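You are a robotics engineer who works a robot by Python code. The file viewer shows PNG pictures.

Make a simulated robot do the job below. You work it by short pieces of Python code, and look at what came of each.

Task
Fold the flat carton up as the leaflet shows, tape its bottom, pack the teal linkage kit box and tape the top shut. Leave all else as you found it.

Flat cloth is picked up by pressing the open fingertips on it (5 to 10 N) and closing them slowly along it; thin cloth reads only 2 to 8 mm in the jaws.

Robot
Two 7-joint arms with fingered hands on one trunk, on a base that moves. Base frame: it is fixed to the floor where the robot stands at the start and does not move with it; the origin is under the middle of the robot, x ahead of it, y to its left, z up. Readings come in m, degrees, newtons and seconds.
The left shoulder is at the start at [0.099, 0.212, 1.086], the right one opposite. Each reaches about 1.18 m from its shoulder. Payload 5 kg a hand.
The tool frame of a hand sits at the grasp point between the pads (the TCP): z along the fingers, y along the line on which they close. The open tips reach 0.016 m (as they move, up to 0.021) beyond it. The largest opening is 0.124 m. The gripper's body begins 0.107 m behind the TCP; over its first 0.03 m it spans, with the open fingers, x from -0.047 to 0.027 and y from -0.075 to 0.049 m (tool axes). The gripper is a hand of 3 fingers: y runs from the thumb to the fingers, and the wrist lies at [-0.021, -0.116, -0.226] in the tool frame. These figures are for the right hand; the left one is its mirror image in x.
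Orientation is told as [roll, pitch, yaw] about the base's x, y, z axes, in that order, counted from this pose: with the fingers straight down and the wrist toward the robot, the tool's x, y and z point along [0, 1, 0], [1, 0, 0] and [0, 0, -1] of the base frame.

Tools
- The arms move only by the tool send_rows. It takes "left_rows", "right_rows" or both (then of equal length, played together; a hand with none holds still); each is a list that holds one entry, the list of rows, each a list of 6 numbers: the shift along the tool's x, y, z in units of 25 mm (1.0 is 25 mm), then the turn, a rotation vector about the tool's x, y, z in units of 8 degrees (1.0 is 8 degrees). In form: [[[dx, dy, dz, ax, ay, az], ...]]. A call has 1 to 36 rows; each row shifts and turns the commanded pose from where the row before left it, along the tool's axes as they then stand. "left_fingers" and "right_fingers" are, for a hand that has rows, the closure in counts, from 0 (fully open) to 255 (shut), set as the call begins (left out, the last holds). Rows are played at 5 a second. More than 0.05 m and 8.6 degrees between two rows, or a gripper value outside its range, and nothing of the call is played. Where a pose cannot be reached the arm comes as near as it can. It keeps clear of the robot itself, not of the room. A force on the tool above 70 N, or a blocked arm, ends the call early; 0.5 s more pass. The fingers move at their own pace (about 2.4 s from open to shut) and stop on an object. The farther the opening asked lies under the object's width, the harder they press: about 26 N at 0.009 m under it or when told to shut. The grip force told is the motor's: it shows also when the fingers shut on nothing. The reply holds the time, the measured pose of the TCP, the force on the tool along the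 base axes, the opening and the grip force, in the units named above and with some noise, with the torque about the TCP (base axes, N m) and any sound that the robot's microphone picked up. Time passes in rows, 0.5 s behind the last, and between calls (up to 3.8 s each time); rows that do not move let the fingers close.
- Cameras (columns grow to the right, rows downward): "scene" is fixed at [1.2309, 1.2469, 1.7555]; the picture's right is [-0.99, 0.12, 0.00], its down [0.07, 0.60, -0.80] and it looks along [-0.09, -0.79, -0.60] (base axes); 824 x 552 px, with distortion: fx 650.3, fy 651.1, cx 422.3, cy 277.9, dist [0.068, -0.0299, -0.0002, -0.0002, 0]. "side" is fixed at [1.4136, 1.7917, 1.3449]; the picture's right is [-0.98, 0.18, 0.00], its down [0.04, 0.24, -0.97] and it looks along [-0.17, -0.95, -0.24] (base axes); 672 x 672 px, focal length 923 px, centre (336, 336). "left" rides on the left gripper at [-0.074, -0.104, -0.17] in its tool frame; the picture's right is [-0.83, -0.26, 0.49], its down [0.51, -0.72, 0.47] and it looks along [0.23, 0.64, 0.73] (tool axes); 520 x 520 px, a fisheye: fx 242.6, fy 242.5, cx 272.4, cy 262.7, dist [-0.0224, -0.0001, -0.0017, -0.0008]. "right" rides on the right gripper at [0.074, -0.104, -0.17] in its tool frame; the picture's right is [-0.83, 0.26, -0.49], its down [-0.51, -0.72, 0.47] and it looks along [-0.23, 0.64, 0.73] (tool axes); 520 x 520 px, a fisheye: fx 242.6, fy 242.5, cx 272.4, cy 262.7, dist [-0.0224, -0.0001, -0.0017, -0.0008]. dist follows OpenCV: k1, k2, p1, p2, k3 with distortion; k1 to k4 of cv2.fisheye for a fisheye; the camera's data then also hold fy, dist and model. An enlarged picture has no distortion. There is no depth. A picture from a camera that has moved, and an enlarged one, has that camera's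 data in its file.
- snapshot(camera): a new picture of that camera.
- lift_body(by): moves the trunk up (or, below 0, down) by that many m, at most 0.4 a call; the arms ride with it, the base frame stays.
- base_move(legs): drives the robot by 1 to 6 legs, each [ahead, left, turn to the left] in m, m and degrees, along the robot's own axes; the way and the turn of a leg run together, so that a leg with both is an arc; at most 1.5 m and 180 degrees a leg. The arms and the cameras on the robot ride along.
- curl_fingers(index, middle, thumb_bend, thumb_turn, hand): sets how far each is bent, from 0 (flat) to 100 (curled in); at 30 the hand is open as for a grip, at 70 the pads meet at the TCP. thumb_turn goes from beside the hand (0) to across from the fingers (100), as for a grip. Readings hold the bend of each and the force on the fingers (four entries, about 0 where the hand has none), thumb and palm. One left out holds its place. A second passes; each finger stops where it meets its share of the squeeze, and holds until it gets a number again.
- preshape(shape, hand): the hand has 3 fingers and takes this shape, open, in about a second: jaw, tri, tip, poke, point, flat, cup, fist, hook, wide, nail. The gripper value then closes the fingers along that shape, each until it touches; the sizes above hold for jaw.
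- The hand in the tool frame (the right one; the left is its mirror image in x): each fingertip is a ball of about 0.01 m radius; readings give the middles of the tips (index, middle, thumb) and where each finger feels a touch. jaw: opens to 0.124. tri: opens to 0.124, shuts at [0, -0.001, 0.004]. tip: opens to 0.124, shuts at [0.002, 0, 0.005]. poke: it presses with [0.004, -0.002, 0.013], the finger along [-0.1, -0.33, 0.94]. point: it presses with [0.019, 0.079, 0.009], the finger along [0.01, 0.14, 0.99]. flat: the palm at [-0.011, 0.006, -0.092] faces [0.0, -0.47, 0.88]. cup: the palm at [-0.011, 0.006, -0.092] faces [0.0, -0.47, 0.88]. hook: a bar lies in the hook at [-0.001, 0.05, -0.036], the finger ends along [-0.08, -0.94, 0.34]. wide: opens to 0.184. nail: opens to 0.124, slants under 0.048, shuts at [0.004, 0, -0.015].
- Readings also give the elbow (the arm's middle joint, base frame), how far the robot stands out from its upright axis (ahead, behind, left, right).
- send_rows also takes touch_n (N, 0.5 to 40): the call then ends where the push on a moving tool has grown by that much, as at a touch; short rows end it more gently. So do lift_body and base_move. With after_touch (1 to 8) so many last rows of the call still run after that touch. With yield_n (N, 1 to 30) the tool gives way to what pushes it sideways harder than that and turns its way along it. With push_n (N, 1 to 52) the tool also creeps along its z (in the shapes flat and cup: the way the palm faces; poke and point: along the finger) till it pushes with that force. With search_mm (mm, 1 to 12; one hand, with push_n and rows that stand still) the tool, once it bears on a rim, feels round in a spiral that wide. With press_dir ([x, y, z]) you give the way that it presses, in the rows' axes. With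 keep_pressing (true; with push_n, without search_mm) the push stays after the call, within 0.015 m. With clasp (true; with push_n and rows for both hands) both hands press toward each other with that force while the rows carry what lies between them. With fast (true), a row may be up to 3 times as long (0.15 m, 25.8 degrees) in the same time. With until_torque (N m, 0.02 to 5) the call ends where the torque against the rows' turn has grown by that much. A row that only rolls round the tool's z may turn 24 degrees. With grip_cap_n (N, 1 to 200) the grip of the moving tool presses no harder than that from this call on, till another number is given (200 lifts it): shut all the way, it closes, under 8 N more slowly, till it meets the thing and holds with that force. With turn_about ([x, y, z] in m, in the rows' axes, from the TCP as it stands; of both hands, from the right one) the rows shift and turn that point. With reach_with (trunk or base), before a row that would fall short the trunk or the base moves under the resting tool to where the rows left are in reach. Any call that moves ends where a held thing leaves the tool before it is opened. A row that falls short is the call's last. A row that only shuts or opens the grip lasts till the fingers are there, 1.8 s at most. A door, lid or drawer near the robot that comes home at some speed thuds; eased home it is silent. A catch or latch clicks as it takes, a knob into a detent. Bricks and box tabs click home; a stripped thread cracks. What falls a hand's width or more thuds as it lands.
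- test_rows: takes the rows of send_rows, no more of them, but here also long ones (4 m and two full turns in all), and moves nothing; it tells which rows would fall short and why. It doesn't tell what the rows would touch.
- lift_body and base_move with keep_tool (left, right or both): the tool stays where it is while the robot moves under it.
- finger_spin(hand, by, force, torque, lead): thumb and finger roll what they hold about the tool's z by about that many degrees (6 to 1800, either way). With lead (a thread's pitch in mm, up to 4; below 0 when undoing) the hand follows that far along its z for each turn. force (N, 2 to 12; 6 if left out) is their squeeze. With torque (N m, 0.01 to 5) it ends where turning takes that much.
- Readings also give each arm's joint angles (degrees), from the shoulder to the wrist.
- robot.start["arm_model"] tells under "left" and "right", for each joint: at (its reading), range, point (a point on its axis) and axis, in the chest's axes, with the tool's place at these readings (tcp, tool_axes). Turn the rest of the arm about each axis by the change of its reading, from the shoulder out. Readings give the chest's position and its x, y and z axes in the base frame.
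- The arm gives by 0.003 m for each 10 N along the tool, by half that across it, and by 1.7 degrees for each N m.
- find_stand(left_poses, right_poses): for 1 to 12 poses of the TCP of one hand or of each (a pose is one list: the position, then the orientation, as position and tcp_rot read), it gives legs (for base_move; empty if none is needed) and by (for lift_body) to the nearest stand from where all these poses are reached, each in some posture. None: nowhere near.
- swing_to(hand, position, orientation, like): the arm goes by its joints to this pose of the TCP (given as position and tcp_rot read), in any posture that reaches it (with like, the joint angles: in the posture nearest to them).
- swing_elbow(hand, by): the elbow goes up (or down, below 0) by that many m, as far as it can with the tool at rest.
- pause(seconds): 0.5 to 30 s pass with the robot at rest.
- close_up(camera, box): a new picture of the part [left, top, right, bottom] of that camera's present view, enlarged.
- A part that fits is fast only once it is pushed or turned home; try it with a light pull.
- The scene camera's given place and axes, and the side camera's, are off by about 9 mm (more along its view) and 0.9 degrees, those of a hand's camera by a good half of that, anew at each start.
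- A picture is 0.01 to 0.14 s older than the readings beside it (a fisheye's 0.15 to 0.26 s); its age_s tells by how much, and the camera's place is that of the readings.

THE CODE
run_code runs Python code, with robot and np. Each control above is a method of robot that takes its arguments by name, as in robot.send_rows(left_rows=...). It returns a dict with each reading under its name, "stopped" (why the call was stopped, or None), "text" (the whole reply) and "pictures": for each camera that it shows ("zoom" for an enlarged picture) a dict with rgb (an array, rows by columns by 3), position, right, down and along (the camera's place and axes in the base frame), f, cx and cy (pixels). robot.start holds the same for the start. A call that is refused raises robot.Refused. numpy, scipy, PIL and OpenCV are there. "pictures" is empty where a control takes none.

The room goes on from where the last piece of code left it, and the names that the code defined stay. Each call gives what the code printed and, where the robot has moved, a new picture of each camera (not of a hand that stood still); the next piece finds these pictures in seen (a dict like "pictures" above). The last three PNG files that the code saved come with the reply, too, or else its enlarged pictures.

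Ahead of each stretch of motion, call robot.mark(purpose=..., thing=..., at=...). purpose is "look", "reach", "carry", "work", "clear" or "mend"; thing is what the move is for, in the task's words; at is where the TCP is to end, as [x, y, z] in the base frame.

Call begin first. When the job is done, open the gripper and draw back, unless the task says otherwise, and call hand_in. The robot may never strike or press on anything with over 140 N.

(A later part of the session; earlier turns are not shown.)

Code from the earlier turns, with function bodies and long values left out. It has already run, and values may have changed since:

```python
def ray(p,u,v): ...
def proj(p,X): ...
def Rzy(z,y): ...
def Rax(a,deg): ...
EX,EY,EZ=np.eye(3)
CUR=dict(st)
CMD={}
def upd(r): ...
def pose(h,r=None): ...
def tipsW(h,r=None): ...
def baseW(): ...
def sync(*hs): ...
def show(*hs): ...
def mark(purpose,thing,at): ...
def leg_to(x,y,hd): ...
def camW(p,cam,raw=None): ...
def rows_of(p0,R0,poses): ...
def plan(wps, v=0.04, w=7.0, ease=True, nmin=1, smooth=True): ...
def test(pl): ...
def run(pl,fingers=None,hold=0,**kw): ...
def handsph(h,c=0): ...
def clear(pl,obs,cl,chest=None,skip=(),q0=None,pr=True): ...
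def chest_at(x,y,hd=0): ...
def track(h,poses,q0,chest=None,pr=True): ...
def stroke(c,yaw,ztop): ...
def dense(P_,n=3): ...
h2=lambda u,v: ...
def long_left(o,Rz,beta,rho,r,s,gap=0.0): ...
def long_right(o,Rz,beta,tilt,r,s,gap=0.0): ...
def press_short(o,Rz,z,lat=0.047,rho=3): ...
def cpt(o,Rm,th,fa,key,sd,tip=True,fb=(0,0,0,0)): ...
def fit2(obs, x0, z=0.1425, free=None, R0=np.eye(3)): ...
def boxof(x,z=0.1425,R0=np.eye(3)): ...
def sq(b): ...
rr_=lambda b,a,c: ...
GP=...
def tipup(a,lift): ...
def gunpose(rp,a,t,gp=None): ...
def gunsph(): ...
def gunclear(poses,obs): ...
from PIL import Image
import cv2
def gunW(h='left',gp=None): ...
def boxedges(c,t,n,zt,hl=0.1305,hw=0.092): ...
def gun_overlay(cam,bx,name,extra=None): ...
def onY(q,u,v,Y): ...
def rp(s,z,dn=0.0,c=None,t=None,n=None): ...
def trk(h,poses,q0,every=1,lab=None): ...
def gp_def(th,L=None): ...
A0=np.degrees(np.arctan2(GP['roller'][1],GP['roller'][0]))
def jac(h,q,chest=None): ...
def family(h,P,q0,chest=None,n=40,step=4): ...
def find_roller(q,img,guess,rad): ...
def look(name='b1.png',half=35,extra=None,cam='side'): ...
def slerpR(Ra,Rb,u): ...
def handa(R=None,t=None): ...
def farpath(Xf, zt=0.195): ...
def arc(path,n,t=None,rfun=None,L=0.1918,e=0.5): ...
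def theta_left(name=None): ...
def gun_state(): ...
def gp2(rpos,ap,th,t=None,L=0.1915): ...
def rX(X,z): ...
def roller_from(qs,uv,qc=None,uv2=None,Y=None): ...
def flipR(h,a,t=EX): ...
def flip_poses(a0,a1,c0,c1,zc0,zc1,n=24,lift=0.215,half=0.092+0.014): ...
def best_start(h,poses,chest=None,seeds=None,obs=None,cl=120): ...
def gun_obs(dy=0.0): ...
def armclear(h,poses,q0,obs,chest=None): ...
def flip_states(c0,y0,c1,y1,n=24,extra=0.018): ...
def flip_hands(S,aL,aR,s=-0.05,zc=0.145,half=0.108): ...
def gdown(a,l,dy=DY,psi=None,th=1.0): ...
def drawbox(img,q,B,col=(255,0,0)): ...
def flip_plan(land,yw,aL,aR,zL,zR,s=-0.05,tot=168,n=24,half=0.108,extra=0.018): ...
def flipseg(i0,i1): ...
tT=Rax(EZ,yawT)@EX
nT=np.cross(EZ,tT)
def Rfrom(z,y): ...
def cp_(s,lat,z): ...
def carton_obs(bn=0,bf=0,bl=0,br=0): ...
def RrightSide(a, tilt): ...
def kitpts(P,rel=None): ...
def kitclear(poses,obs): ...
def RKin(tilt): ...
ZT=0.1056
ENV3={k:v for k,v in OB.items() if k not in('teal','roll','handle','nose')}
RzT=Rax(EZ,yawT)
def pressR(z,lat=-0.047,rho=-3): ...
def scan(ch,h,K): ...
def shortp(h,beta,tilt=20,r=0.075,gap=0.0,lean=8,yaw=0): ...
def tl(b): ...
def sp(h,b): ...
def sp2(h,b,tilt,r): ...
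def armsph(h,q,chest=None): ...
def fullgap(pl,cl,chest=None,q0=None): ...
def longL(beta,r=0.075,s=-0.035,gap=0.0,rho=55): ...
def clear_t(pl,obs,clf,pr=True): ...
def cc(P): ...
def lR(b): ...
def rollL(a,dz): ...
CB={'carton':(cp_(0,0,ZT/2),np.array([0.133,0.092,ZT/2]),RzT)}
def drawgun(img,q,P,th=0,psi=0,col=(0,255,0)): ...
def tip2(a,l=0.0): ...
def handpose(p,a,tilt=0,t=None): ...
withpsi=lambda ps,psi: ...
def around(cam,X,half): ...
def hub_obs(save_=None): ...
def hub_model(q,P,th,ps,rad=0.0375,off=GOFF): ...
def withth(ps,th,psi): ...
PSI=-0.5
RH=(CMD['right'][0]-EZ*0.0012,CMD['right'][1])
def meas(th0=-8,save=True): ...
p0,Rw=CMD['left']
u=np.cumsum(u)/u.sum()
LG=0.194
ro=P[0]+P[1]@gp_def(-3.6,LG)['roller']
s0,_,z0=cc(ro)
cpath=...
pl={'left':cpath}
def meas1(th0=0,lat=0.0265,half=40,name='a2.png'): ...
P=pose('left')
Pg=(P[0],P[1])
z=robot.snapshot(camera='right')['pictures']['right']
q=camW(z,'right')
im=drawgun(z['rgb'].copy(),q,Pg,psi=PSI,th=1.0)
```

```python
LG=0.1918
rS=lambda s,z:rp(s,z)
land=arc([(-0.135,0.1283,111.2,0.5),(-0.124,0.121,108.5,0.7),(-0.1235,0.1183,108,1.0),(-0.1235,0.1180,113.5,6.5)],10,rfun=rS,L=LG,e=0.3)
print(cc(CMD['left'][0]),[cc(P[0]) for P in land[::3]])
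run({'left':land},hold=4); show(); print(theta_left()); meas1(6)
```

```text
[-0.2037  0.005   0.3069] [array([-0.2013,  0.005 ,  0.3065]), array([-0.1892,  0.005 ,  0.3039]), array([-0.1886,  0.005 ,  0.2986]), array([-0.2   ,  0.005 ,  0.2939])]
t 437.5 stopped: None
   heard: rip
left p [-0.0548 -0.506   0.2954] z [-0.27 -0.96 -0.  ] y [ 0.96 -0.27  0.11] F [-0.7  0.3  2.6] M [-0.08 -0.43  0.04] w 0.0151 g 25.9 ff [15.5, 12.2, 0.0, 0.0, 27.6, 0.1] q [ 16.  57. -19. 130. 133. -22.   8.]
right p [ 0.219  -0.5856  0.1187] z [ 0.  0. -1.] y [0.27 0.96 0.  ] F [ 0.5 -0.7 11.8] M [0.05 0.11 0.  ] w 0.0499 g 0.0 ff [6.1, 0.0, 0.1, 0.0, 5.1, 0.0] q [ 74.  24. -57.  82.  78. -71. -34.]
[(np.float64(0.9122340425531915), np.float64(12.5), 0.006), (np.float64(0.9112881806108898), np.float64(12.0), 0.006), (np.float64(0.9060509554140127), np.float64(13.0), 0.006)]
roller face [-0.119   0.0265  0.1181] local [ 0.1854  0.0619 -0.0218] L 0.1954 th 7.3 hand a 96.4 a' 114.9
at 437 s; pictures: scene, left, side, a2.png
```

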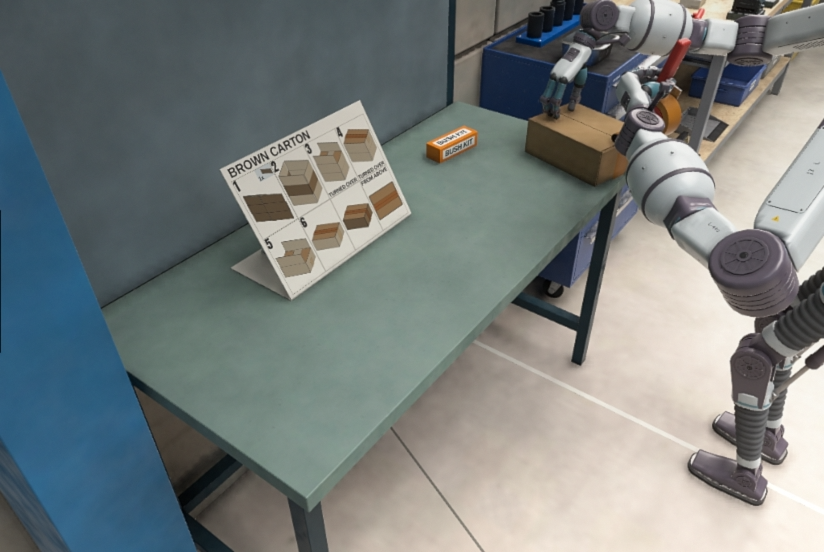

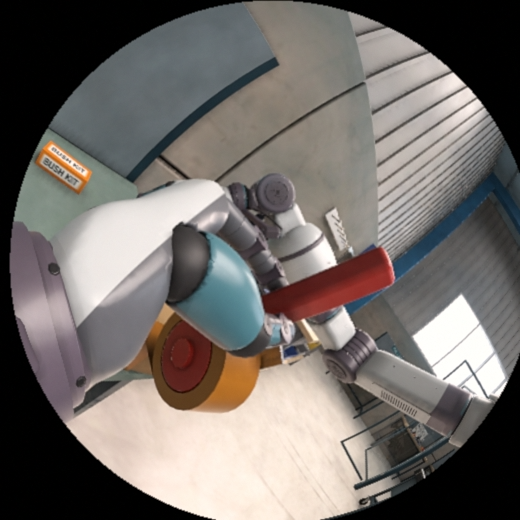

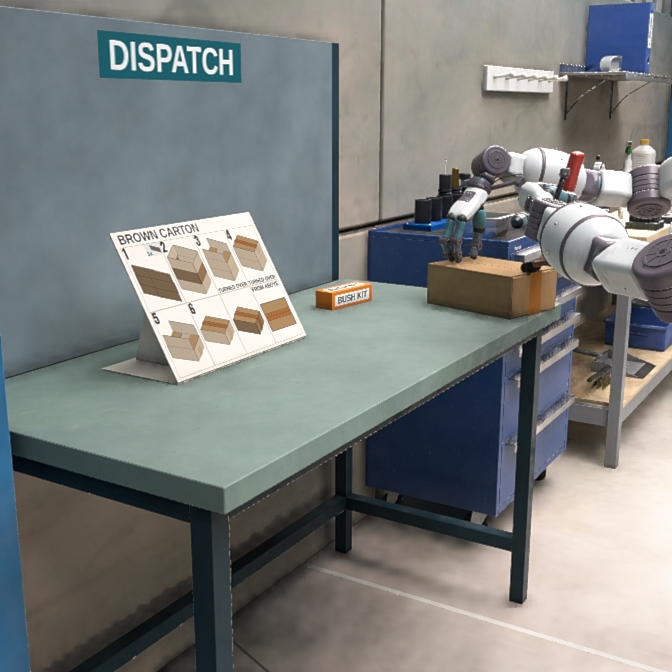

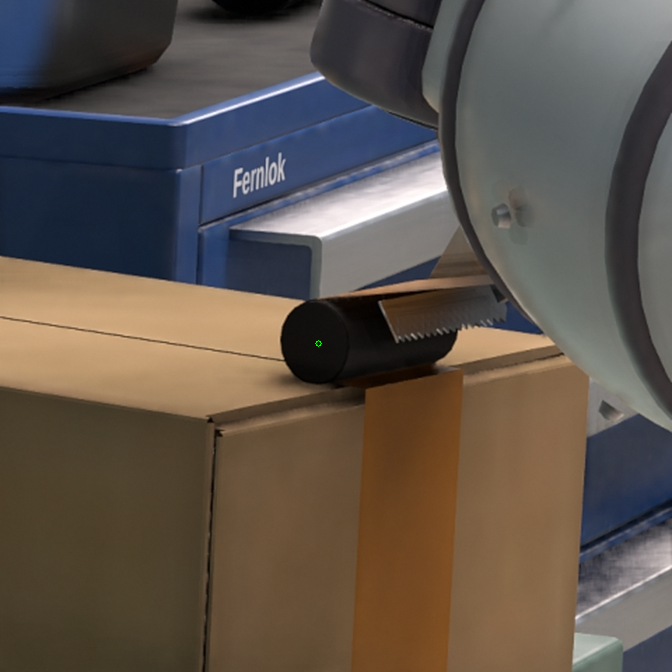

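```python
p0,Rt=CMD['left']
def roll(p0,Rt,ds,dz=0.0,v=0.008):
    n=int(np.ceil(abs(ds)/v))+2; w=np.ones(n); w[0]=w[-1]=0.35; w[1]=w[-2]=0.7; u=np.cumsum(w)/w.sum()
    return [(p0+tT*ds*x+EZ*dz*min(1,(i+1)/3),Rt) for i,x in enumerate(u)]
rl=roll(p0,Rt,0.135,0.0008)
g=fullgap({'left':rl,'right':[RH]*len(rl)},{'left':230,'right':156}); print(g)
S_=handsph('right',156); PR_=RH[0]+S_[:,:3]@RH[1].T; Gs=gunsph(); Pg=rl[-1][0]+Gs[:,:3]@(rl[-1][1]@Rax(EZ,7.3)).T
print('gun-right gap',(np.linalg.norm(Pg[:,None]-PR_[None],axis=-1)-Gs[:,3:]-S_[:,3][None]).min())
track('left',rl,CUR['left_joint angles'])
if g[0]>0.02 and test({'left':rl}):
    mark('work','carton top seam, tape gun',rl[-1][0])
    run({'left':rl},hold=2); show(); print(theta_left()); meas1(7,half=60)
```

```text
(0.072, 18, 16, 34)
gun-right gap 0.040913697899210434
left end [ 36.  46. -28. 113. 122. -29.  19.] max step 2 min|q6| 22 max err 0.000 margins [ 83.  69. 119.  15.  31.  86. 153.]
19 rows: every row is in reach
t 442.2 stopped: None
   heard: rip, rip, rip
left p [ 0.0763 -0.5402  0.2964] z [-0.27 -0.96 -0.01] y [ 0.96 -0.27  0.11] F [-1.7  0.8  3.2] M [-0.07 -0.4  -0.01] w 0.015 g 26.2 ff [17.1, 9.7, 0.0, 0.1, 26.7, 0.1] q [ 38.  49. -32. 113. 129. -26.  14.]
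right p [ 0.219  -0.5845  0.1192] z [ 0.  0. -1.] y [0.27 0.96 0.  ] F [-2.   1.7 10.8] M [0.39 0.05 0.08] w 0.0502 g 0.2 ff [9.7, 0.0, 0.0, 0.0, 0.7, 0.0] q [ 74.  24. -57.  82.  78. -71. -34.]
[(np.float64(0.9408740359897172), np.float64(7.0), 0), (np.float64(0.9377401998462721), np.float64(7.5), 0), (np.float64(0.932768796510136), np.float64(6.5), 0)]
roller face [0.0041 0.0265 0.1179] local [ 0.1851  0.0501 -0.0191] L 0.1917 th 4.0 hand a 96.2 a' 111.3
at 442 s; pictures: scene, left, side, a2.png
```

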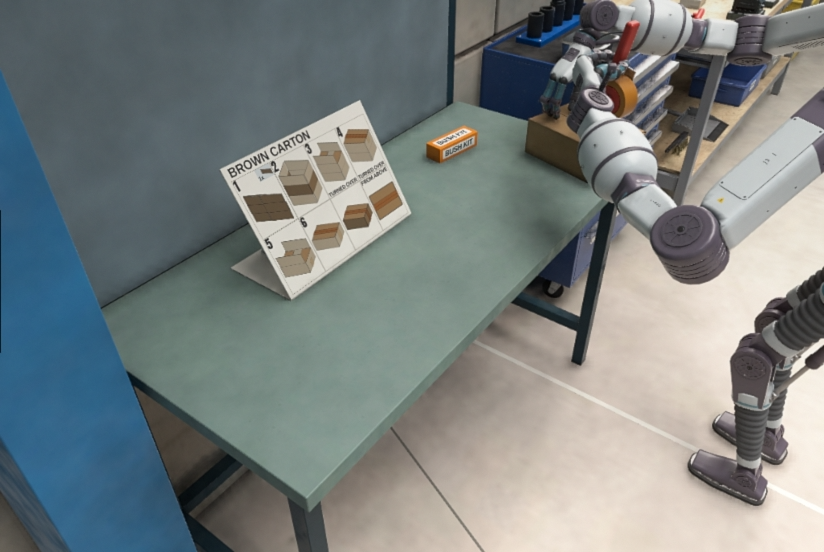

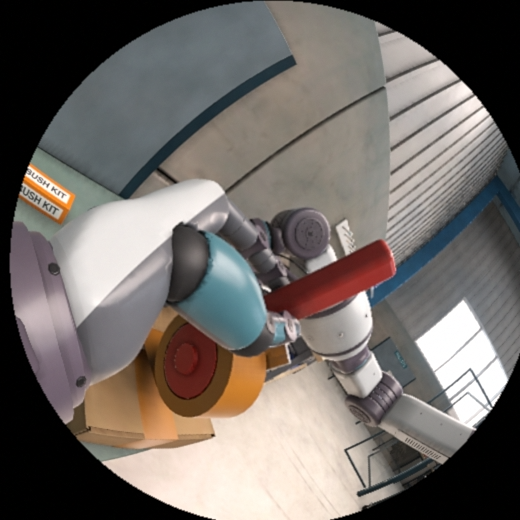

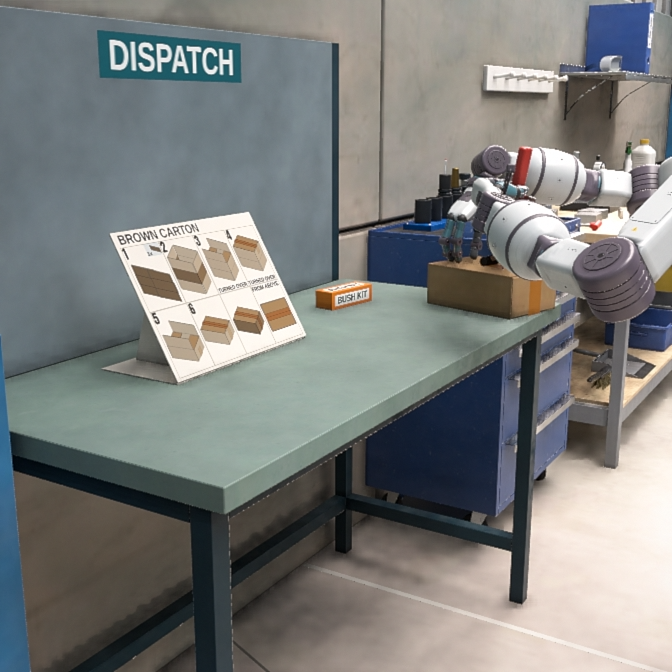

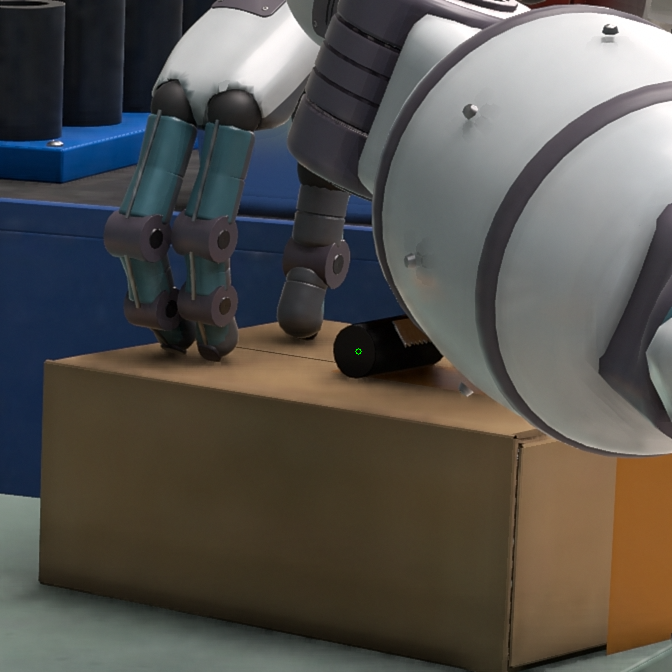

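```python
z=robot.snapshot(camera='right')['pictures']['right']; Image.fromarray(z['rgb'][100:460,0:360]).resize((900,900),Image.LANCZOS).save('a3.png')
z=robot.snapshot(camera='left')['pictures']['left']; Image.fromarray(z['rgb'][290:490,50:250]).resize((800,800),Image.LANCZOS).save('a1.png')
sF=0.1345
farP={'end':gp2(rp(0.12,0.118),112,4.5,L=LG),'c60':gp2(rp(sF+0.012,0.122),60,3,L=LG),'c20':gp2(rp(sF+0.02,0.105),20,5,L=LG),'w0':gp2(rp(sF+0.013,0.088),-18+A0+6,6,L=LG),'w1':gp2(rp(sF+0.013,0.052),-9+A0+6,6,L=LG)}
for k,P in farP.items(): print(k,cc(P[0]),P[0].round(3),end=' '); clear({'left':[P]},{**ENV3,**CB},{'left':230},chest=False); gunclear([(P[0],P[1]@Rax(EZ,6))],{**ENV3})
hold2=lambda s,z=ZT+0.0135,tilt=0,yaw=0:(cp_(s,0,z),RzT@Rax(EZ,yaw)@Rax(EY,tilt)@Rzy(-EZ,EY))
for (x,y,hd) in [(-0.40,-0.556,-4),(-0.35,-0.556,-4),(-0.30,-0.556,-4),(-0.40,-0.5,-15),(-0.35,-0.5,-15),(-0.35,-0.62,-4),(-0.35,-0.62,-15)]:
    ch=chest_at(x,y,hd); print((x,y,hd),'L',scan(ch,'left',farP),'R',scan(ch,'right',{'-.1':hold2(-0.1),'-.07':hold2(-0.07),'-.1t':hold2(-0.1,tilt=12)}))
```

```text
end [0.0482 0.005  0.2958] [ 0.185 -0.572  0.296] left [((0.156, 0, 39), 'carton'), ((0.209, 0, 39), 'table'), ((0.282, 0, 12), 'bush'), ((0.324, 0, 23), 'cab'), ((0.366, 0, 39), 'leaf')] margin None maxerr None [ 38.  49. -32. 113. 129. -26.  14.]
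gun [((0.108, 0, 2), 'table'), ((0.2, 0, 0), 'bush'), ((0.256, 0, 2), 'cab'), ((0.386, 0, 0), 'wall')]
c60 [0.2424 0.005  0.2881] [ 0.372 -0.625  0.288] left [((0.178, 0, 16), 'carton'), ((0.199, 0, 12), 'bush'), ((0.211, 0, 0), 'wall'), ((0.225, 0, 16), 'table'), ((0.274, 0, 23), 'cab')] margin None maxerr None [ 38.  49. -32. 113. 129. -26.  14.]
gun [((0.105, 0, 2), 'table'), ((0.182, 0, 0), 'bush'), ((0.213, 0, 32), 'wall'), ((0.246, 0, 10), 'cab')]
c20 [0.3347 0.005  0.1706] [ 0.461 -0.65   0.171] left [((0.067, 0, 40), 'wall'), ((0.091, 0, 34), 'bush'), ((0.101, 0, 16), 'table'), ((0.176, 0, 16), 'carton'), ((0.214, 0, 11), 'cab')] margin None maxerr None [ 38.  49. -32. 113. 129. -26.  14.]
gun [((0.088, 0, 32), 'wall'), ((0.09, 0, 2), 'table'), ((0.167, 0, 9), 'bush'), ((0.192, 0, 32), 'cab')]
w0 [0.3393 0.005  0.0851] [ 0.466 -0.651  0.085] left [((0.016, 0, 4), 'table'), ((0.028, 0, 40), 'wall'), ((0.031, 0, 34), 'bush'), ((0.161, 0, 16), 'carton'), ((0.213, 0, 11), 'cab')] margin None maxerr None [ 38.  49. -32. 113. 129. -26.  14.]
gun [((0.048, 0, 32), 'table'), ((0.085, 0, 32), 'wall'), ((0.146, 0, 9), 'bush'), ((0.183, 0, 32), 'cab')]
w1 [0.3374 0.005  0.0791] [ 0.464 -0.65   0.079] left [((0.01, 0, 4), 'table'), ((0.03, 0, 34), 'bush'), ((0.043, 0, 40), 'wall'), ((0.166, 0, 16), 'carton'), ((0.212, 0, 11), 'cab')] margin None maxerr None [ 38.  49. -32. 113. 129. -26.  14.]
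gun [((0.04, 0, 0), 'table'), ((0.085, 0, 32), 'wall'), ((0.143, 0, 9), 'bush'), ((0.182, 0, 32), 'cab')]
(-0.4, -0.556, -4) L  end:26(q4) c60:54(q4) c20:35(q6) w0:-19(q4) w1:7(q4) R  -.1:13(q4) -.07:17(q4) -.1t:19(q4)
(-0.35, -0.556, -4) L  end:19(q4) c60:45(q4) c20:40(q6) w0:23(q6) w1:29(q6) R  -.1:7(q4) -.07:10(q4) -.1t:12(q4)
(-0.3, -0.556, -4) L  end:13(q4) c60:37(q4) c20:45(q6) w0:27(q6) w1:32(q6) R  -.1:1(q4) -.07:4(q4) -.1t:6(q4)
(-0.4, -0.5, -15) L  end:21(q4) c60:48(q4) c20:37(q6) w0:23(q6) w1:30(q6) R  -.1:17(q4) -.07:21(q4) -.1t:24(q4)
(-0.35, -0.5, -15) L  end:14(q4) c60:39(q4) c20:40(q6) w0:28(q6) w1:34(q6) R  -.1:10(q4) -.07:14(q4) -.1t:17(q4)
(-0.35, -0.62, -4) L  end:20(q4) c60:45(q4) c20:38(q6) w0:21(q6) w1:27(q6) R  -.1:10(q4) -.07:13(q4) -.1t:15(q4)
(-0.35, -0.62, -15) L  end:16(q4) c60:39(q4) c20:37(q6) w0:25(q6) w1:30(q6) R  -.1:15(q4) -.07:18(q4) -.1t:21(q4)
at 442 s; pictures: a3.png, a1.png
```

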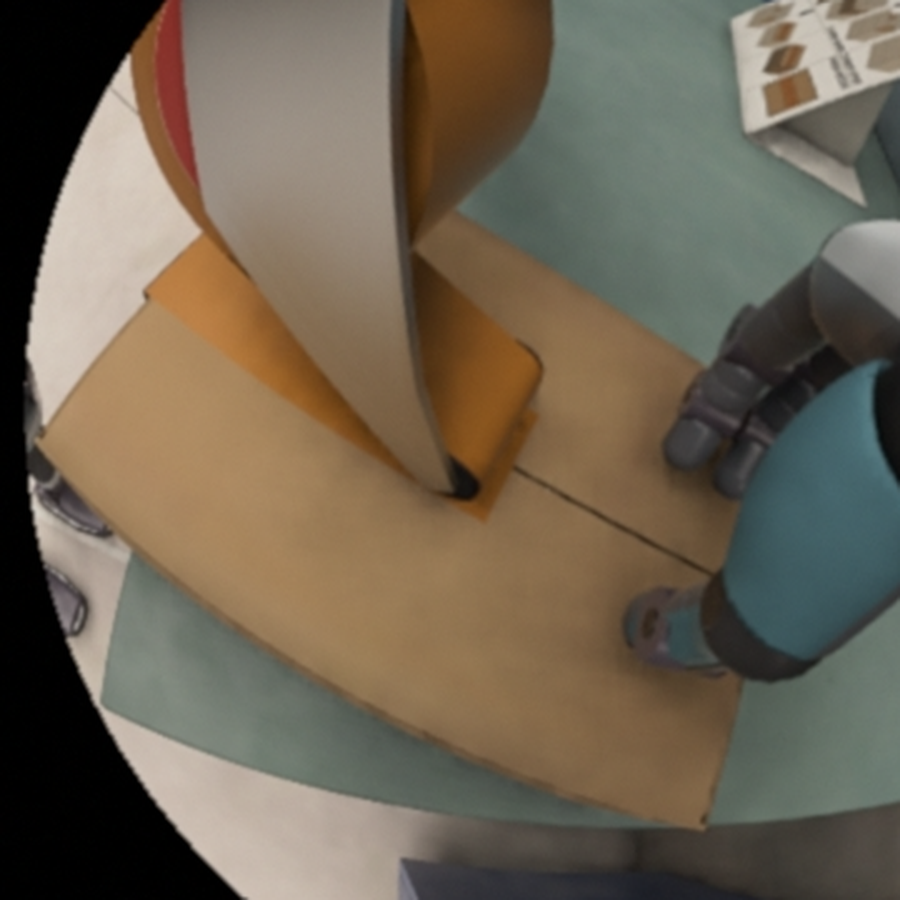

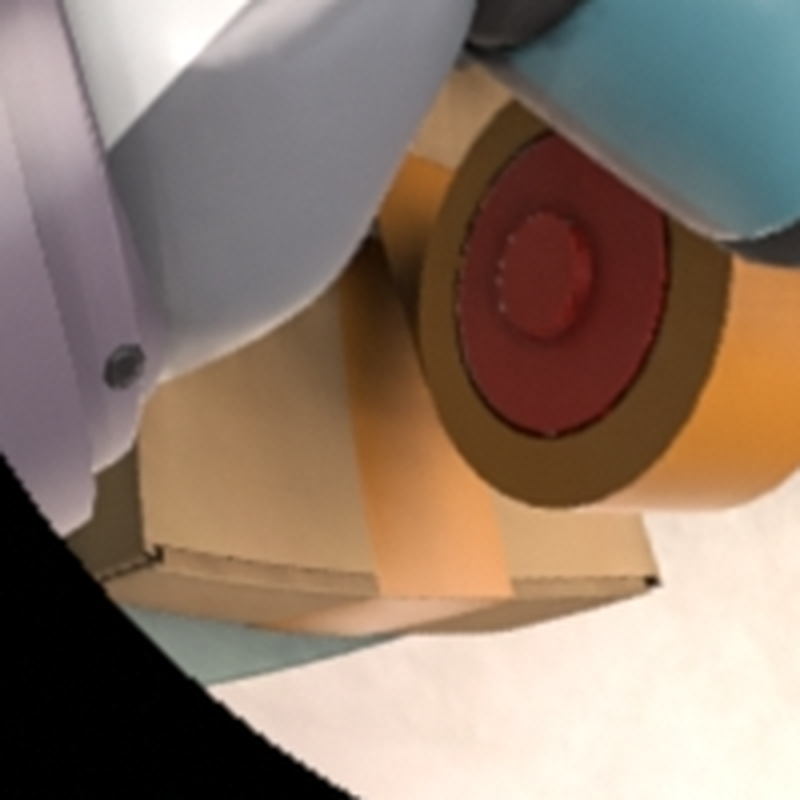

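```python
p0,Rt=CMD['left']; pR,RR_=pose('right')
H2=hold2(-0.088,tilt=8)
wR=[(cp_(0.083,-0.012,0.14),RR_),(cp_(0.075,-0.09,0.148),RR_),(cp_(0.04,-0.135,0.15),slerpR(RR_,H2[1],0.2))]
plA=plan({'right':wR},v=0.025)
sv=dict(CMD); CMD['right']=plA['right'][-1]
rl=roll(p0,Rt,0.116,0.0,v=0.008); nB=len(rl)
plB=plan({'right':[(cp_(-0.05,-0.135,0.15),slerpR(RR_,H2[1],0.6)),(cp_(-0.09,-0.09,0.148),H2[1]),(cp_(-0.09,-0.015,0.14),H2[1]),(H2[0]+EZ*0.004,H2[1])]},v=0.012,nmin=nB)
CMD.update(sv); nR=len(plB['right']); print(len(plA['right']),nB,nR)
full={'right':plA['right']+plB['right'],'left':[(p0,Rt)]*len(plA['right'])+rl+[rl[-1]]*(nR-nB)}
def gungap(pl,th=5,clr=156):
    S_=handsph('right',clr); Gs=np.vstack([gunsph()]+[np.r_[GP['roll']*f+GP['roller']*(1-f)+[0,0,0.028],0.015] for f in np.linspace(0,1.6,8)]); g=[]
    for (p,R),(p2,R2) in zip(pl['left'],pl['right']):
        A=p+Gs[:,:3]@(R@Rax(EZ,th)).T; B=p2+S_[:,:3]@R2.T; g.append((np.linalg.norm(A[:,None]-B[None],axis=-1)-Gs[:,3:]-S_[:,3][None]).min())
    return np.round(g,3)
print(gungap(full)); print(fullgap(full,{'left':230,'right':156}))
clear({'right':full['right']},{**ENV3,**CB},{'right':156}); print(armclear('right',full['right'],CUR['right_joint angles'],ENV3)[0])
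QL=track('left',full['left'],CUR['left_joint angles']); QR=track('right',full['right'],CUR['right_joint angles']); test(full)
fc=arc([(0.12,0.118,111.3,4),(0.128,0.124,100,0),(0.142,0.127,70,2),(0.153,0.118,35,5),(0.155,0.10,5,6),(0.153,0.088,-1,6),(0.1475,0.088,-1,6),(0.1475,0.052,8,6)],40,rfun=rS,L=LG,e=0)
for (x,y,hd) in [(-0.37,-0.55,-11),(-0.36,-0.57,-8),(-0.38,-0.55,-15)]:
    ch=chest_at(x,y,hd); b0=np.array(baseW()); q={'left':QL[-1],'right':QR[-1]}
    for f in np.linspace(0,1,12)[1:]:
        c_=chest_at(*(b0*(1-f)+np.array([x,y,hd])*f))
        for h in q: q[h]=track(h,[full[h][-1]],q[h],chest=c_,pr=False)[-1]
    print((x,y,hd),np.round(q['left']),np.round(q['right'])); track('left',fc,q['left'],chest=ch)
    print(armclear('left',fc,q['left'],{**ENV3,**CB},chest=ch)[0], fullgap({'left':fc,'right':[H2]*len(fc)},{'left':230,'right':156},chest=ch,q0=q))
```

```text
9 17 23
[0.046 0.047 0.048 0.045 0.044 0.047 0.049 0.05  0.051 0.048 0.044 0.039 0.032 0.026 0.024 0.022 0.021 0.02  0.022 0.018 0.016 0.015 0.017 0.021 0.022 0.023
 0.023 0.019 0.018 0.017 0.013 0.012]
(0.04, 29, 27, 34)
right [((-0.0, 31, 23), 'carton'), ((0.105, 31, 23), 'table'), ((0.126, 8, 27), 'cab'), ((0.205, 0, 20), 'bush'), ((0.397, 0, 16), 'wall')] margin (32, 0.0, 20) maxerr 0.0 [ 70.  31. -62. 105.  79. -70. -14.]
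[('cab', (0.15, 0, 4)), ('table', (0.246, 31, 4)), ('bush', (0.389, 0, 1))]
left end [ 47.  35. -31.  96. 119. -37.  18.] max step 1 min|q6| 26 max err 0.000 margins [103.  58. 114.  31.  36.  78. 154.]
right end [ 69.  31. -60. 105.  78. -71. -15.] max step 3 min|q6| 71 max err 0.000 margins [ 95.  48.  87.  32.  78.  41. 137.]
32 rows: every row is in reach
(-0.37, -0.55, -11) [ 22.  52. -21. 125. 114. -20.  25.] [ 64.  33. -66. 126.  70. -72.  -2.]
left end [ 75.  25. -60.  47. 114. -81.  98.] max step 7 min|q6| 18 max err 0.000 margins [92. 44. 85. 20. 48. 27. 70.]
[('wall', (0.058, 33, 1)), ('bush', (0.101, 39, 1)), ('carton', (0.132, 39, 4))] (0.055, 0, 27, 34)
(-0.36, -0.57, -8) [ 23.  50. -21. 125. 116. -23.  24.] [ 63.  34. -66. 129.  67. -72.   2.]
left end [ 75.  23. -61.  47. 113. -82.  97.] max step 7 min|q6| 21 max err 0.000 margins [92. 43. 84. 20. 49. 26. 70.]
[('wall', (0.058, 33, 1)), ('bush', (0.101, 39, 1)), ('carton', (0.129, 39, 4))] (0.055, 0, 27, 34)
(-0.38, -0.55, -15) [ 16.  53. -14. 126. 117. -19.  23.] [ 66.  28. -67. 123.  72. -73.  -4.]
left end [ 74.  30. -59.  49. 115. -80.  98.] max step 7 min|q6| 16 max err 0.000 margins [86. 49. 86. 19. 47. 28. 70.]
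[('wall', (0.058, 33, 1)), ('bush', (0.101, 39, 1)), ('carton', (0.133, 39, 4))] (0.055, 0, 27, 34)
at 442 s; pictures: scene, side
```

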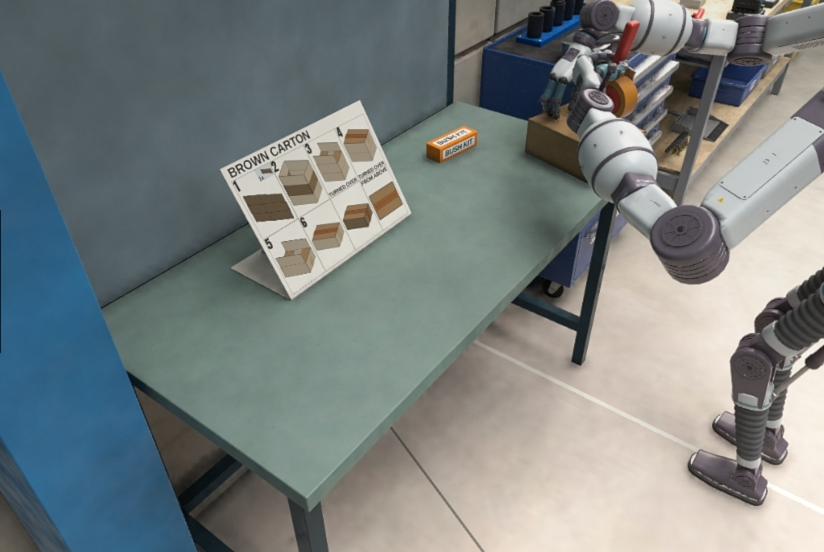

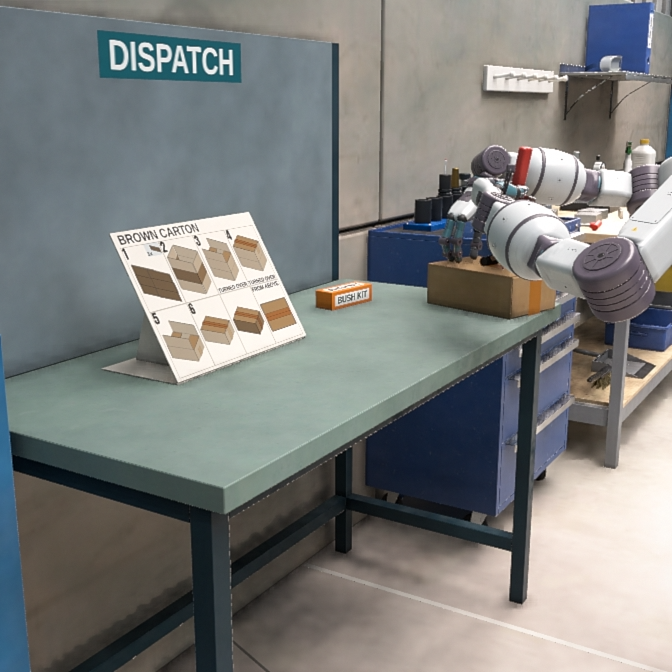

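```python
H2=hold2(-0.097,z=0.1165,tilt=2)
wR=[(cp_(0.083,-0.012,0.14),RR_),(cp_(0.078,-0.09,0.148),RR_),(cp_(0.04,-0.148,0.15),slerpR(RR_,H2[1],0.2))]
wB=[(cp_(-0.055,-0.148,0.15),slerpR(RR_,H2[1],0.6)),(cp_(-0.10,-0.095,0.148),H2[1]),(cp_(-0.099,-0.015,0.14),H2[1]),(H2[0]+EZ*0.009,H2[1])]
plA=plan({'right':wR+wB},v=0.018); nR=len(plA['right']); k0=8
full={'right':plA['right'],'left':([(p0,Rt)]*k0+rl+[rl[-1]]*20)[:nR]}; print(nR,k0+len(rl))
print(gungap(full)); print(fullgap(full,{'left':230,'right':156}))
clear({'right':full['right']},{**ENV3,**CB},{'right':156})
print([cc(P[0]) for P in full['right'][k0-2:k0+3]])
```

```text
27 25
[0.046 0.047 0.048 0.048 0.046 0.046 0.048 0.052 0.055 0.057 0.054 0.049 0.041 0.036 0.035 0.034 0.033 0.031 0.027 0.026 0.03  0.032 0.037 0.04  0.041 0.039
 0.037]
(0.055, 25, 27, 34)
right [((-0.0, 0, 11), 'carton'), ((0.105, 0, 11), 'table'), ((0.116, 9, 30), 'cab'), ((0.203, 0, 20), 'bush'), ((0.397, 0, 16), 'wall')] margin (27, 0.0, 19) maxerr 0.0 [ 69.  32. -62. 110.  72. -69. -12.]
[array([ 0.0782, -0.0892,  0.148 ]), array([ 0.0726, -0.1061,  0.1487]), array([ 0.0642, -0.1242,  0.1494]), array([ 0.0531, -0.1395,  0.1498]), array([ 0.0398, -0.1481,  0.15  ])]
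at 442 s; pictures: none, as the robot has not moved
```

```python
if test(full):
    mark('work','carton top seam, tape gun',rl[-1][0])
    run(full,hold=2); show(); print(theta_left()); meas1(4,half=60); print(cc(tipsW('right')))
    z=robot.snapshot(camera='right')['pictures']['right']; Image.fromarray(z['rgb'][150:450,200:500]).resize((900,900),Image.LANCZOS).save('a3.png')
    z=robot.snapshot(camera='left')['pictures']['left']; Image.fromarray(z['rgb'][290:510,50:330]).resize((980,770),Image.LANCZOS).save('a1.png')
```

```text
27 rows: every row is in reach
t 448.7 stopped: None
   heard: rip, rip, rip
left p [ 0.1883 -0.573   0.2954] z [-0.27 -0.96 -0.  ] y [ 0.96 -0.27  0.11] F [-1.2 -0.5  0.3] M [-0.1  -0.31 -0.03] w 0.0152 g 26.0 ff [15.2, 11.0, 0.0, 0.0, 26.2, 0.0] q [ 50.  39. -37.  96. 127. -32.  13.]
right p [ 0.0425 -0.5369  0.1259] z [-0.03 -0.   -1.  ] y [ 0.27  0.96 -0.01] F [-0.1  0.3  1.5] M [-0.02 -0.03 -0.02] w 0.0478 g 0.1 ff [0.0, 0.0, 0.0, 0.0, 0.1, 0.0] q [ 67.  31. -60. 110.  70. -72. -12.]
[(np.float64(0.9143365531265887), np.float64(10.0), 0), (np.float64(0.9135080132281862), np.float64(10.5), 0), (np.float64(0.9075949367088607), np.float64(11.0), 0)]
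roller face [0.1253 0.0265 0.1183] local [ 0.184   0.055  -0.0206] L 0.1921 th 5.5 hand a 96.1 a' 112.7
[[-0.1072  0.0344  0.1208]
 [-0.0837  0.0341  0.1207]
 [-0.0994 -0.0348  0.1233]]
at 449 s; pictures: scene, right, left, side, a2.png, a3.png, a1.png
```

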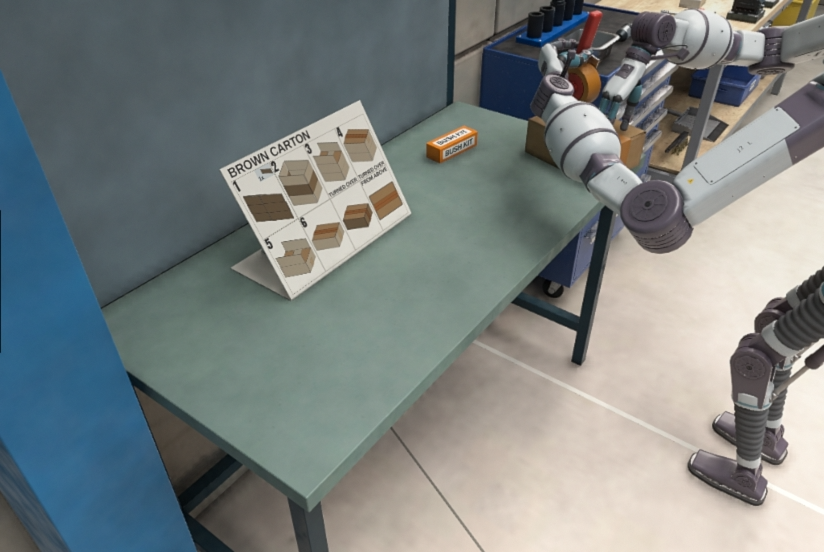

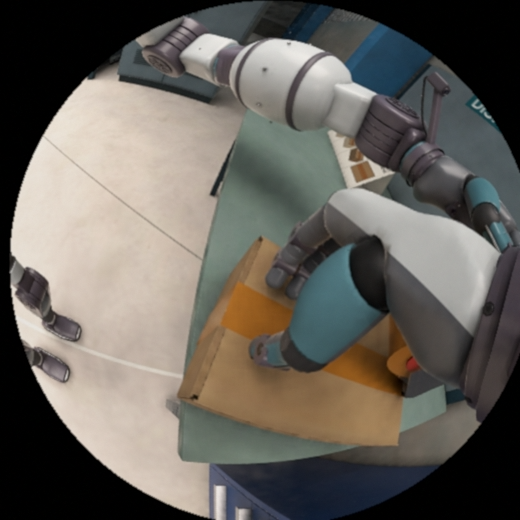

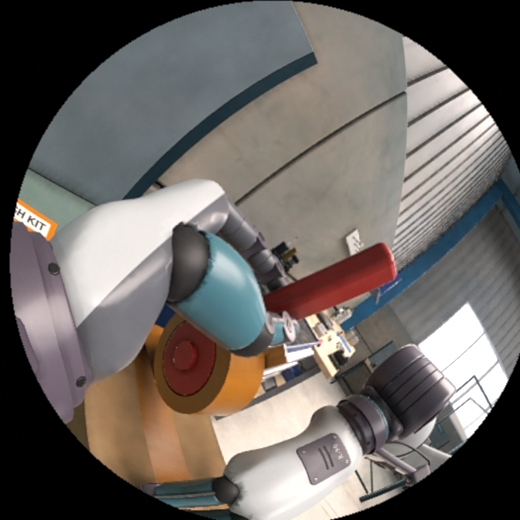

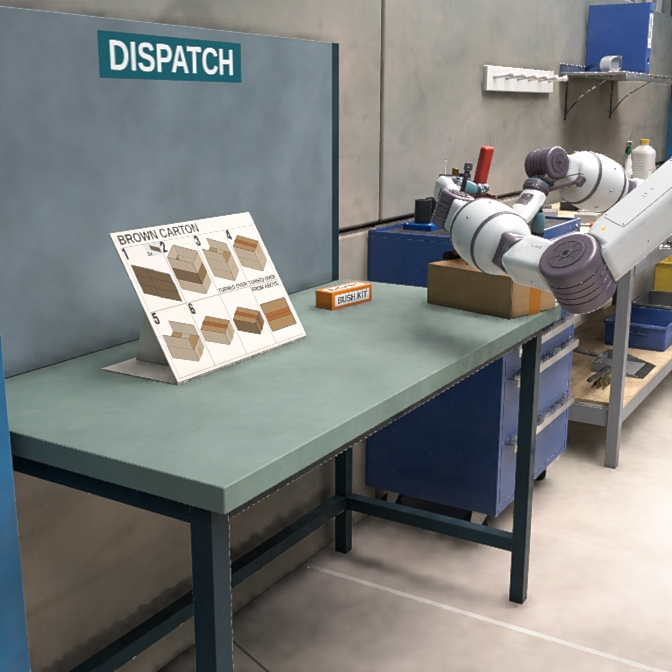

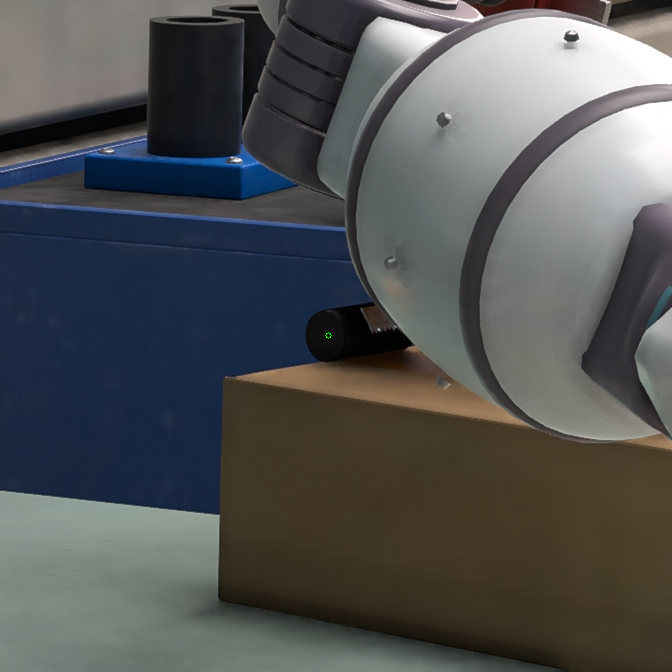

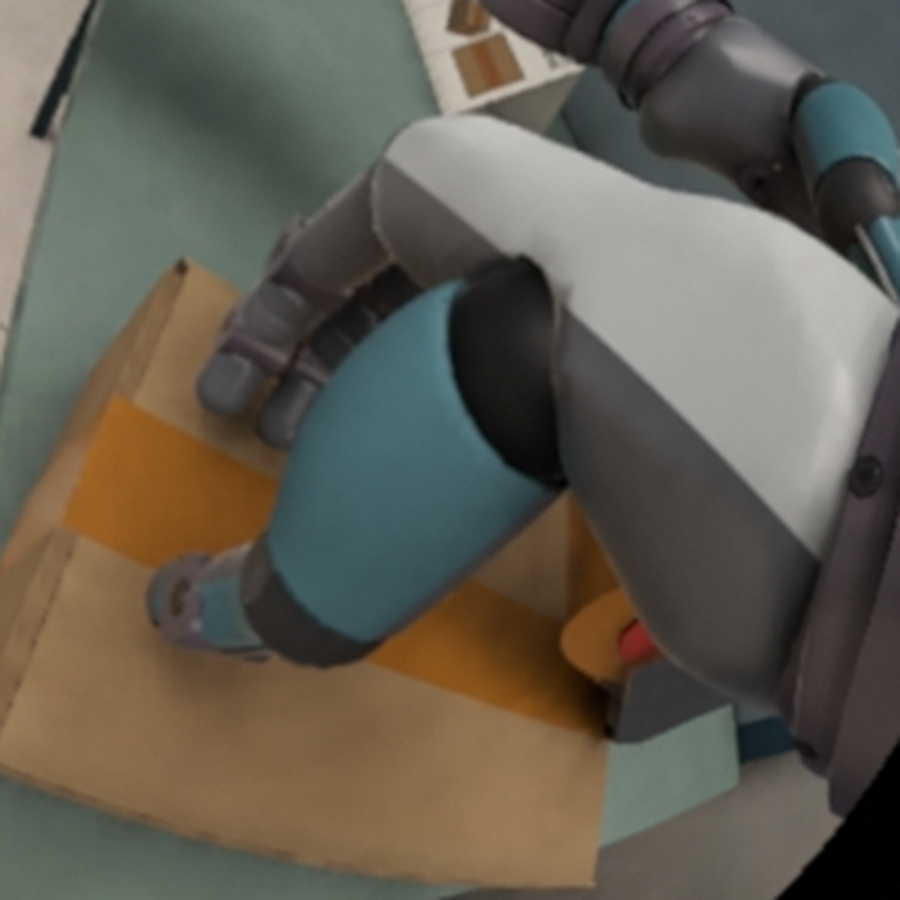

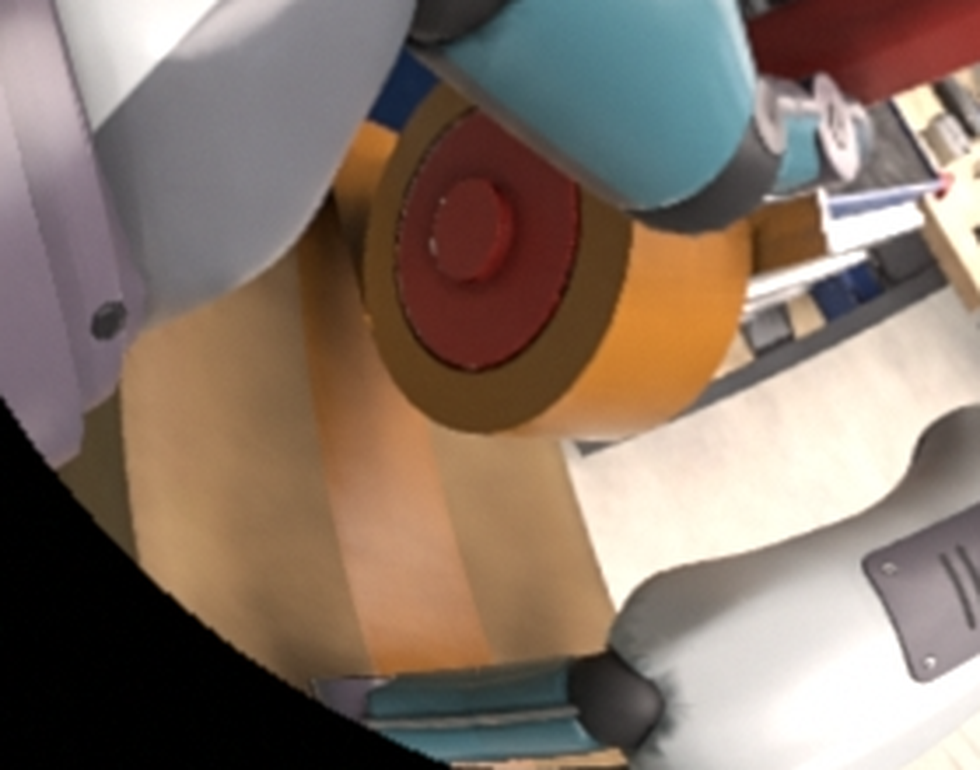

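```python
P=pose('left'); print(cc(CMD['left'][0]),cc(P[0]),handa(CMD['left'][1]))
un=arc([(0.1243,0.1175,112.5,5.5),(0.1255,0.1185,106,1.5),(0.128,0.1245,100,1.5)],7,rfun=rS,L=LG,e=0.4)
print([cc(x[0]) for x in un])
lg=leg_to(-0.365,-0.56,-10); print(lg)
mark('work','carton top seam, tape gun',fc[-1][0])
run({'left':un},hold=1); show('left'); print(theta_left()); meas1(2,half=60)
```

```text
[0.051  0.005  0.2947] [0.0511 0.0052 0.2954] 95.86600078935301
[array([0.0557, 0.005 , 0.2968]), array([0.0623, 0.005 , 0.2993]), array([0.0701, 0.005 , 0.302 ]), array([0.0776, 0.005 , 0.3054]), array([0.0844, 0.005 , 0.3088]), array([0.0903, 0.005 , 0.3115]), array([0.0947, 0.005 , 0.3134])]
[0.1739, 0.0178, -5.86]
t 451.3 stopped: None
left p [ 0.2308 -0.5842  0.3146] z [-0.27 -0.96 -0.  ] y [ 0.96 -0.27 -0.05] F [-0.5 -0.5 -4.1] M [-0.03 -0.1   0.02] w 0.0151 g 26.9 ff [16.4, 8.6, 0.0, 0.1, 24.9, 0.1] q [ 60.  40. -45.  92. 124. -32.  27.]
[(np.float64(0.9376643871646502), np.float64(5.0), 0.003), (np.float64(0.9316753926701571), np.float64(5.5), 0.003), (np.float64(0.9295073375262054), np.float64(4.5), 0.003)]
roller face [0.1272 0.0265 0.1234] local [ 0.1895  0.0412 -0.0202] L 0.1939 th 1.1 hand a 87.3 a' 99.6
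at 451 s; pictures: scene, left, side, a2.png
```

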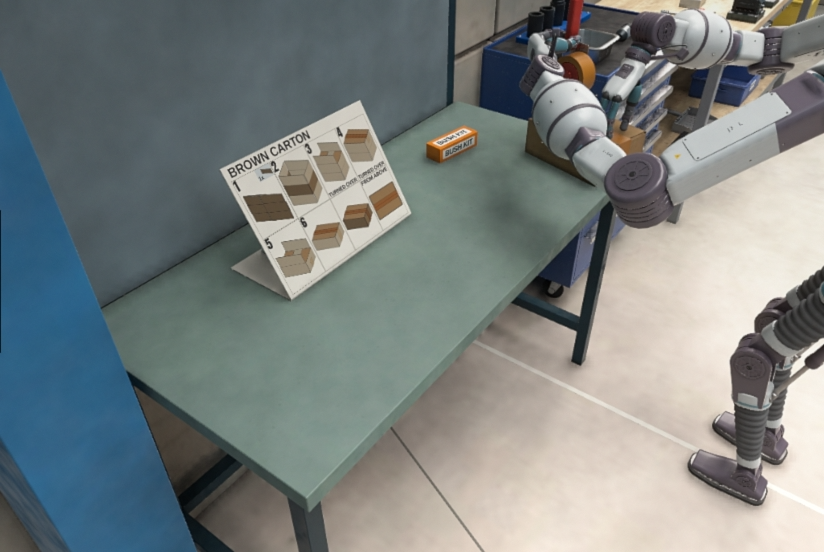

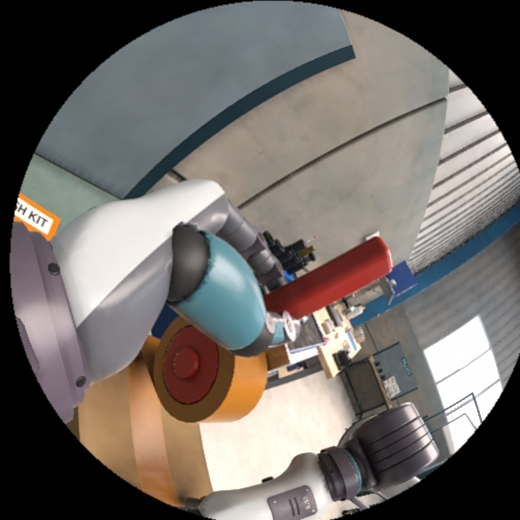

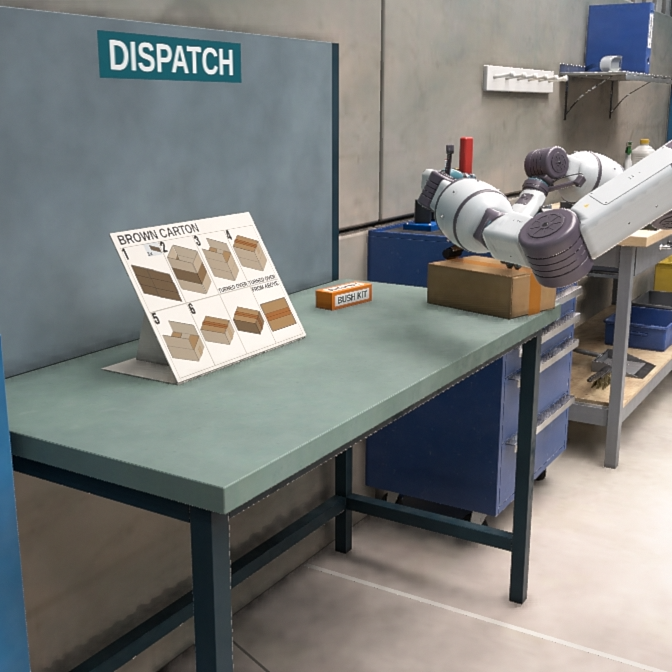

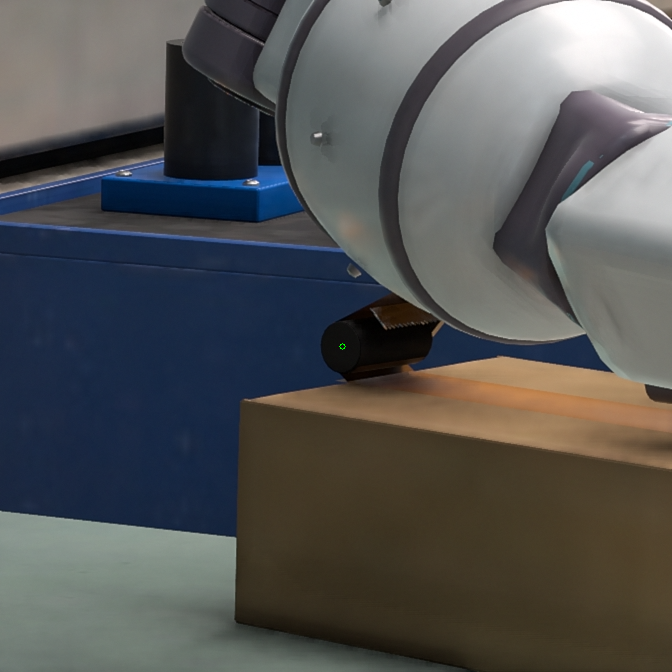

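```python
upd(robot.base_move(legs=[lg],keep_tool='both')); sync(); show(); print(baseW()); print(theta_left()); meas1(2,half=60); print(cc(tipsW('right')))
```

```text
t 455.8 stopped: None
left p [ 0.2319 -0.5868  0.3126] z [-0.27 -0.96 -0.01] y [ 0.96 -0.27 -0.05] F [-0.3  0.4 -4. ] M [-0.03 -0.08 -0.03] w 0.0152 g 26.1 ff [15.5, 9.5, 0.1, 0.0, 25.2, 0.0] q [ 43.  62. -42. 122. 124. -13.  31.]
right p [ 0.0457 -0.538   0.125 ] z [-0.03  0.01 -1.  ] y [ 0.27  0.96 -0.  ] F [ 0.1 -1.   0.9] M [-0.01  0.    0.  ] w 0.0478 g 0.0 ff [0.0, 0.1, 0.0, 0.0, 0.0, 0.0] q [ 61.  32. -65. 132.  61. -75.   2.]
(np.float64(-0.363184063049308), np.float64(-0.5609181083048905), np.float64(-10.339555024037857))
[(np.float64(0.9268421052631579), np.float64(8.0), 0.003), (np.float64(0.9255543822597677), np.float64(7.5), 0.003), (np.float64(0.9171488690163072), np.float64(7.0), 0.003)]
roller face [0.1356 0.0265 0.1235] local [ 0.1871  0.0476 -0.022 ] L 0.1931 th 3.1 hand a 87.3 a' 101.6
[[-0.1038  0.0342  0.1201]
 [-0.0803  0.0338  0.12  ]
 [-0.096  -0.035   0.1222]]
at 456 s; pictures: scene, side, a2.png
```

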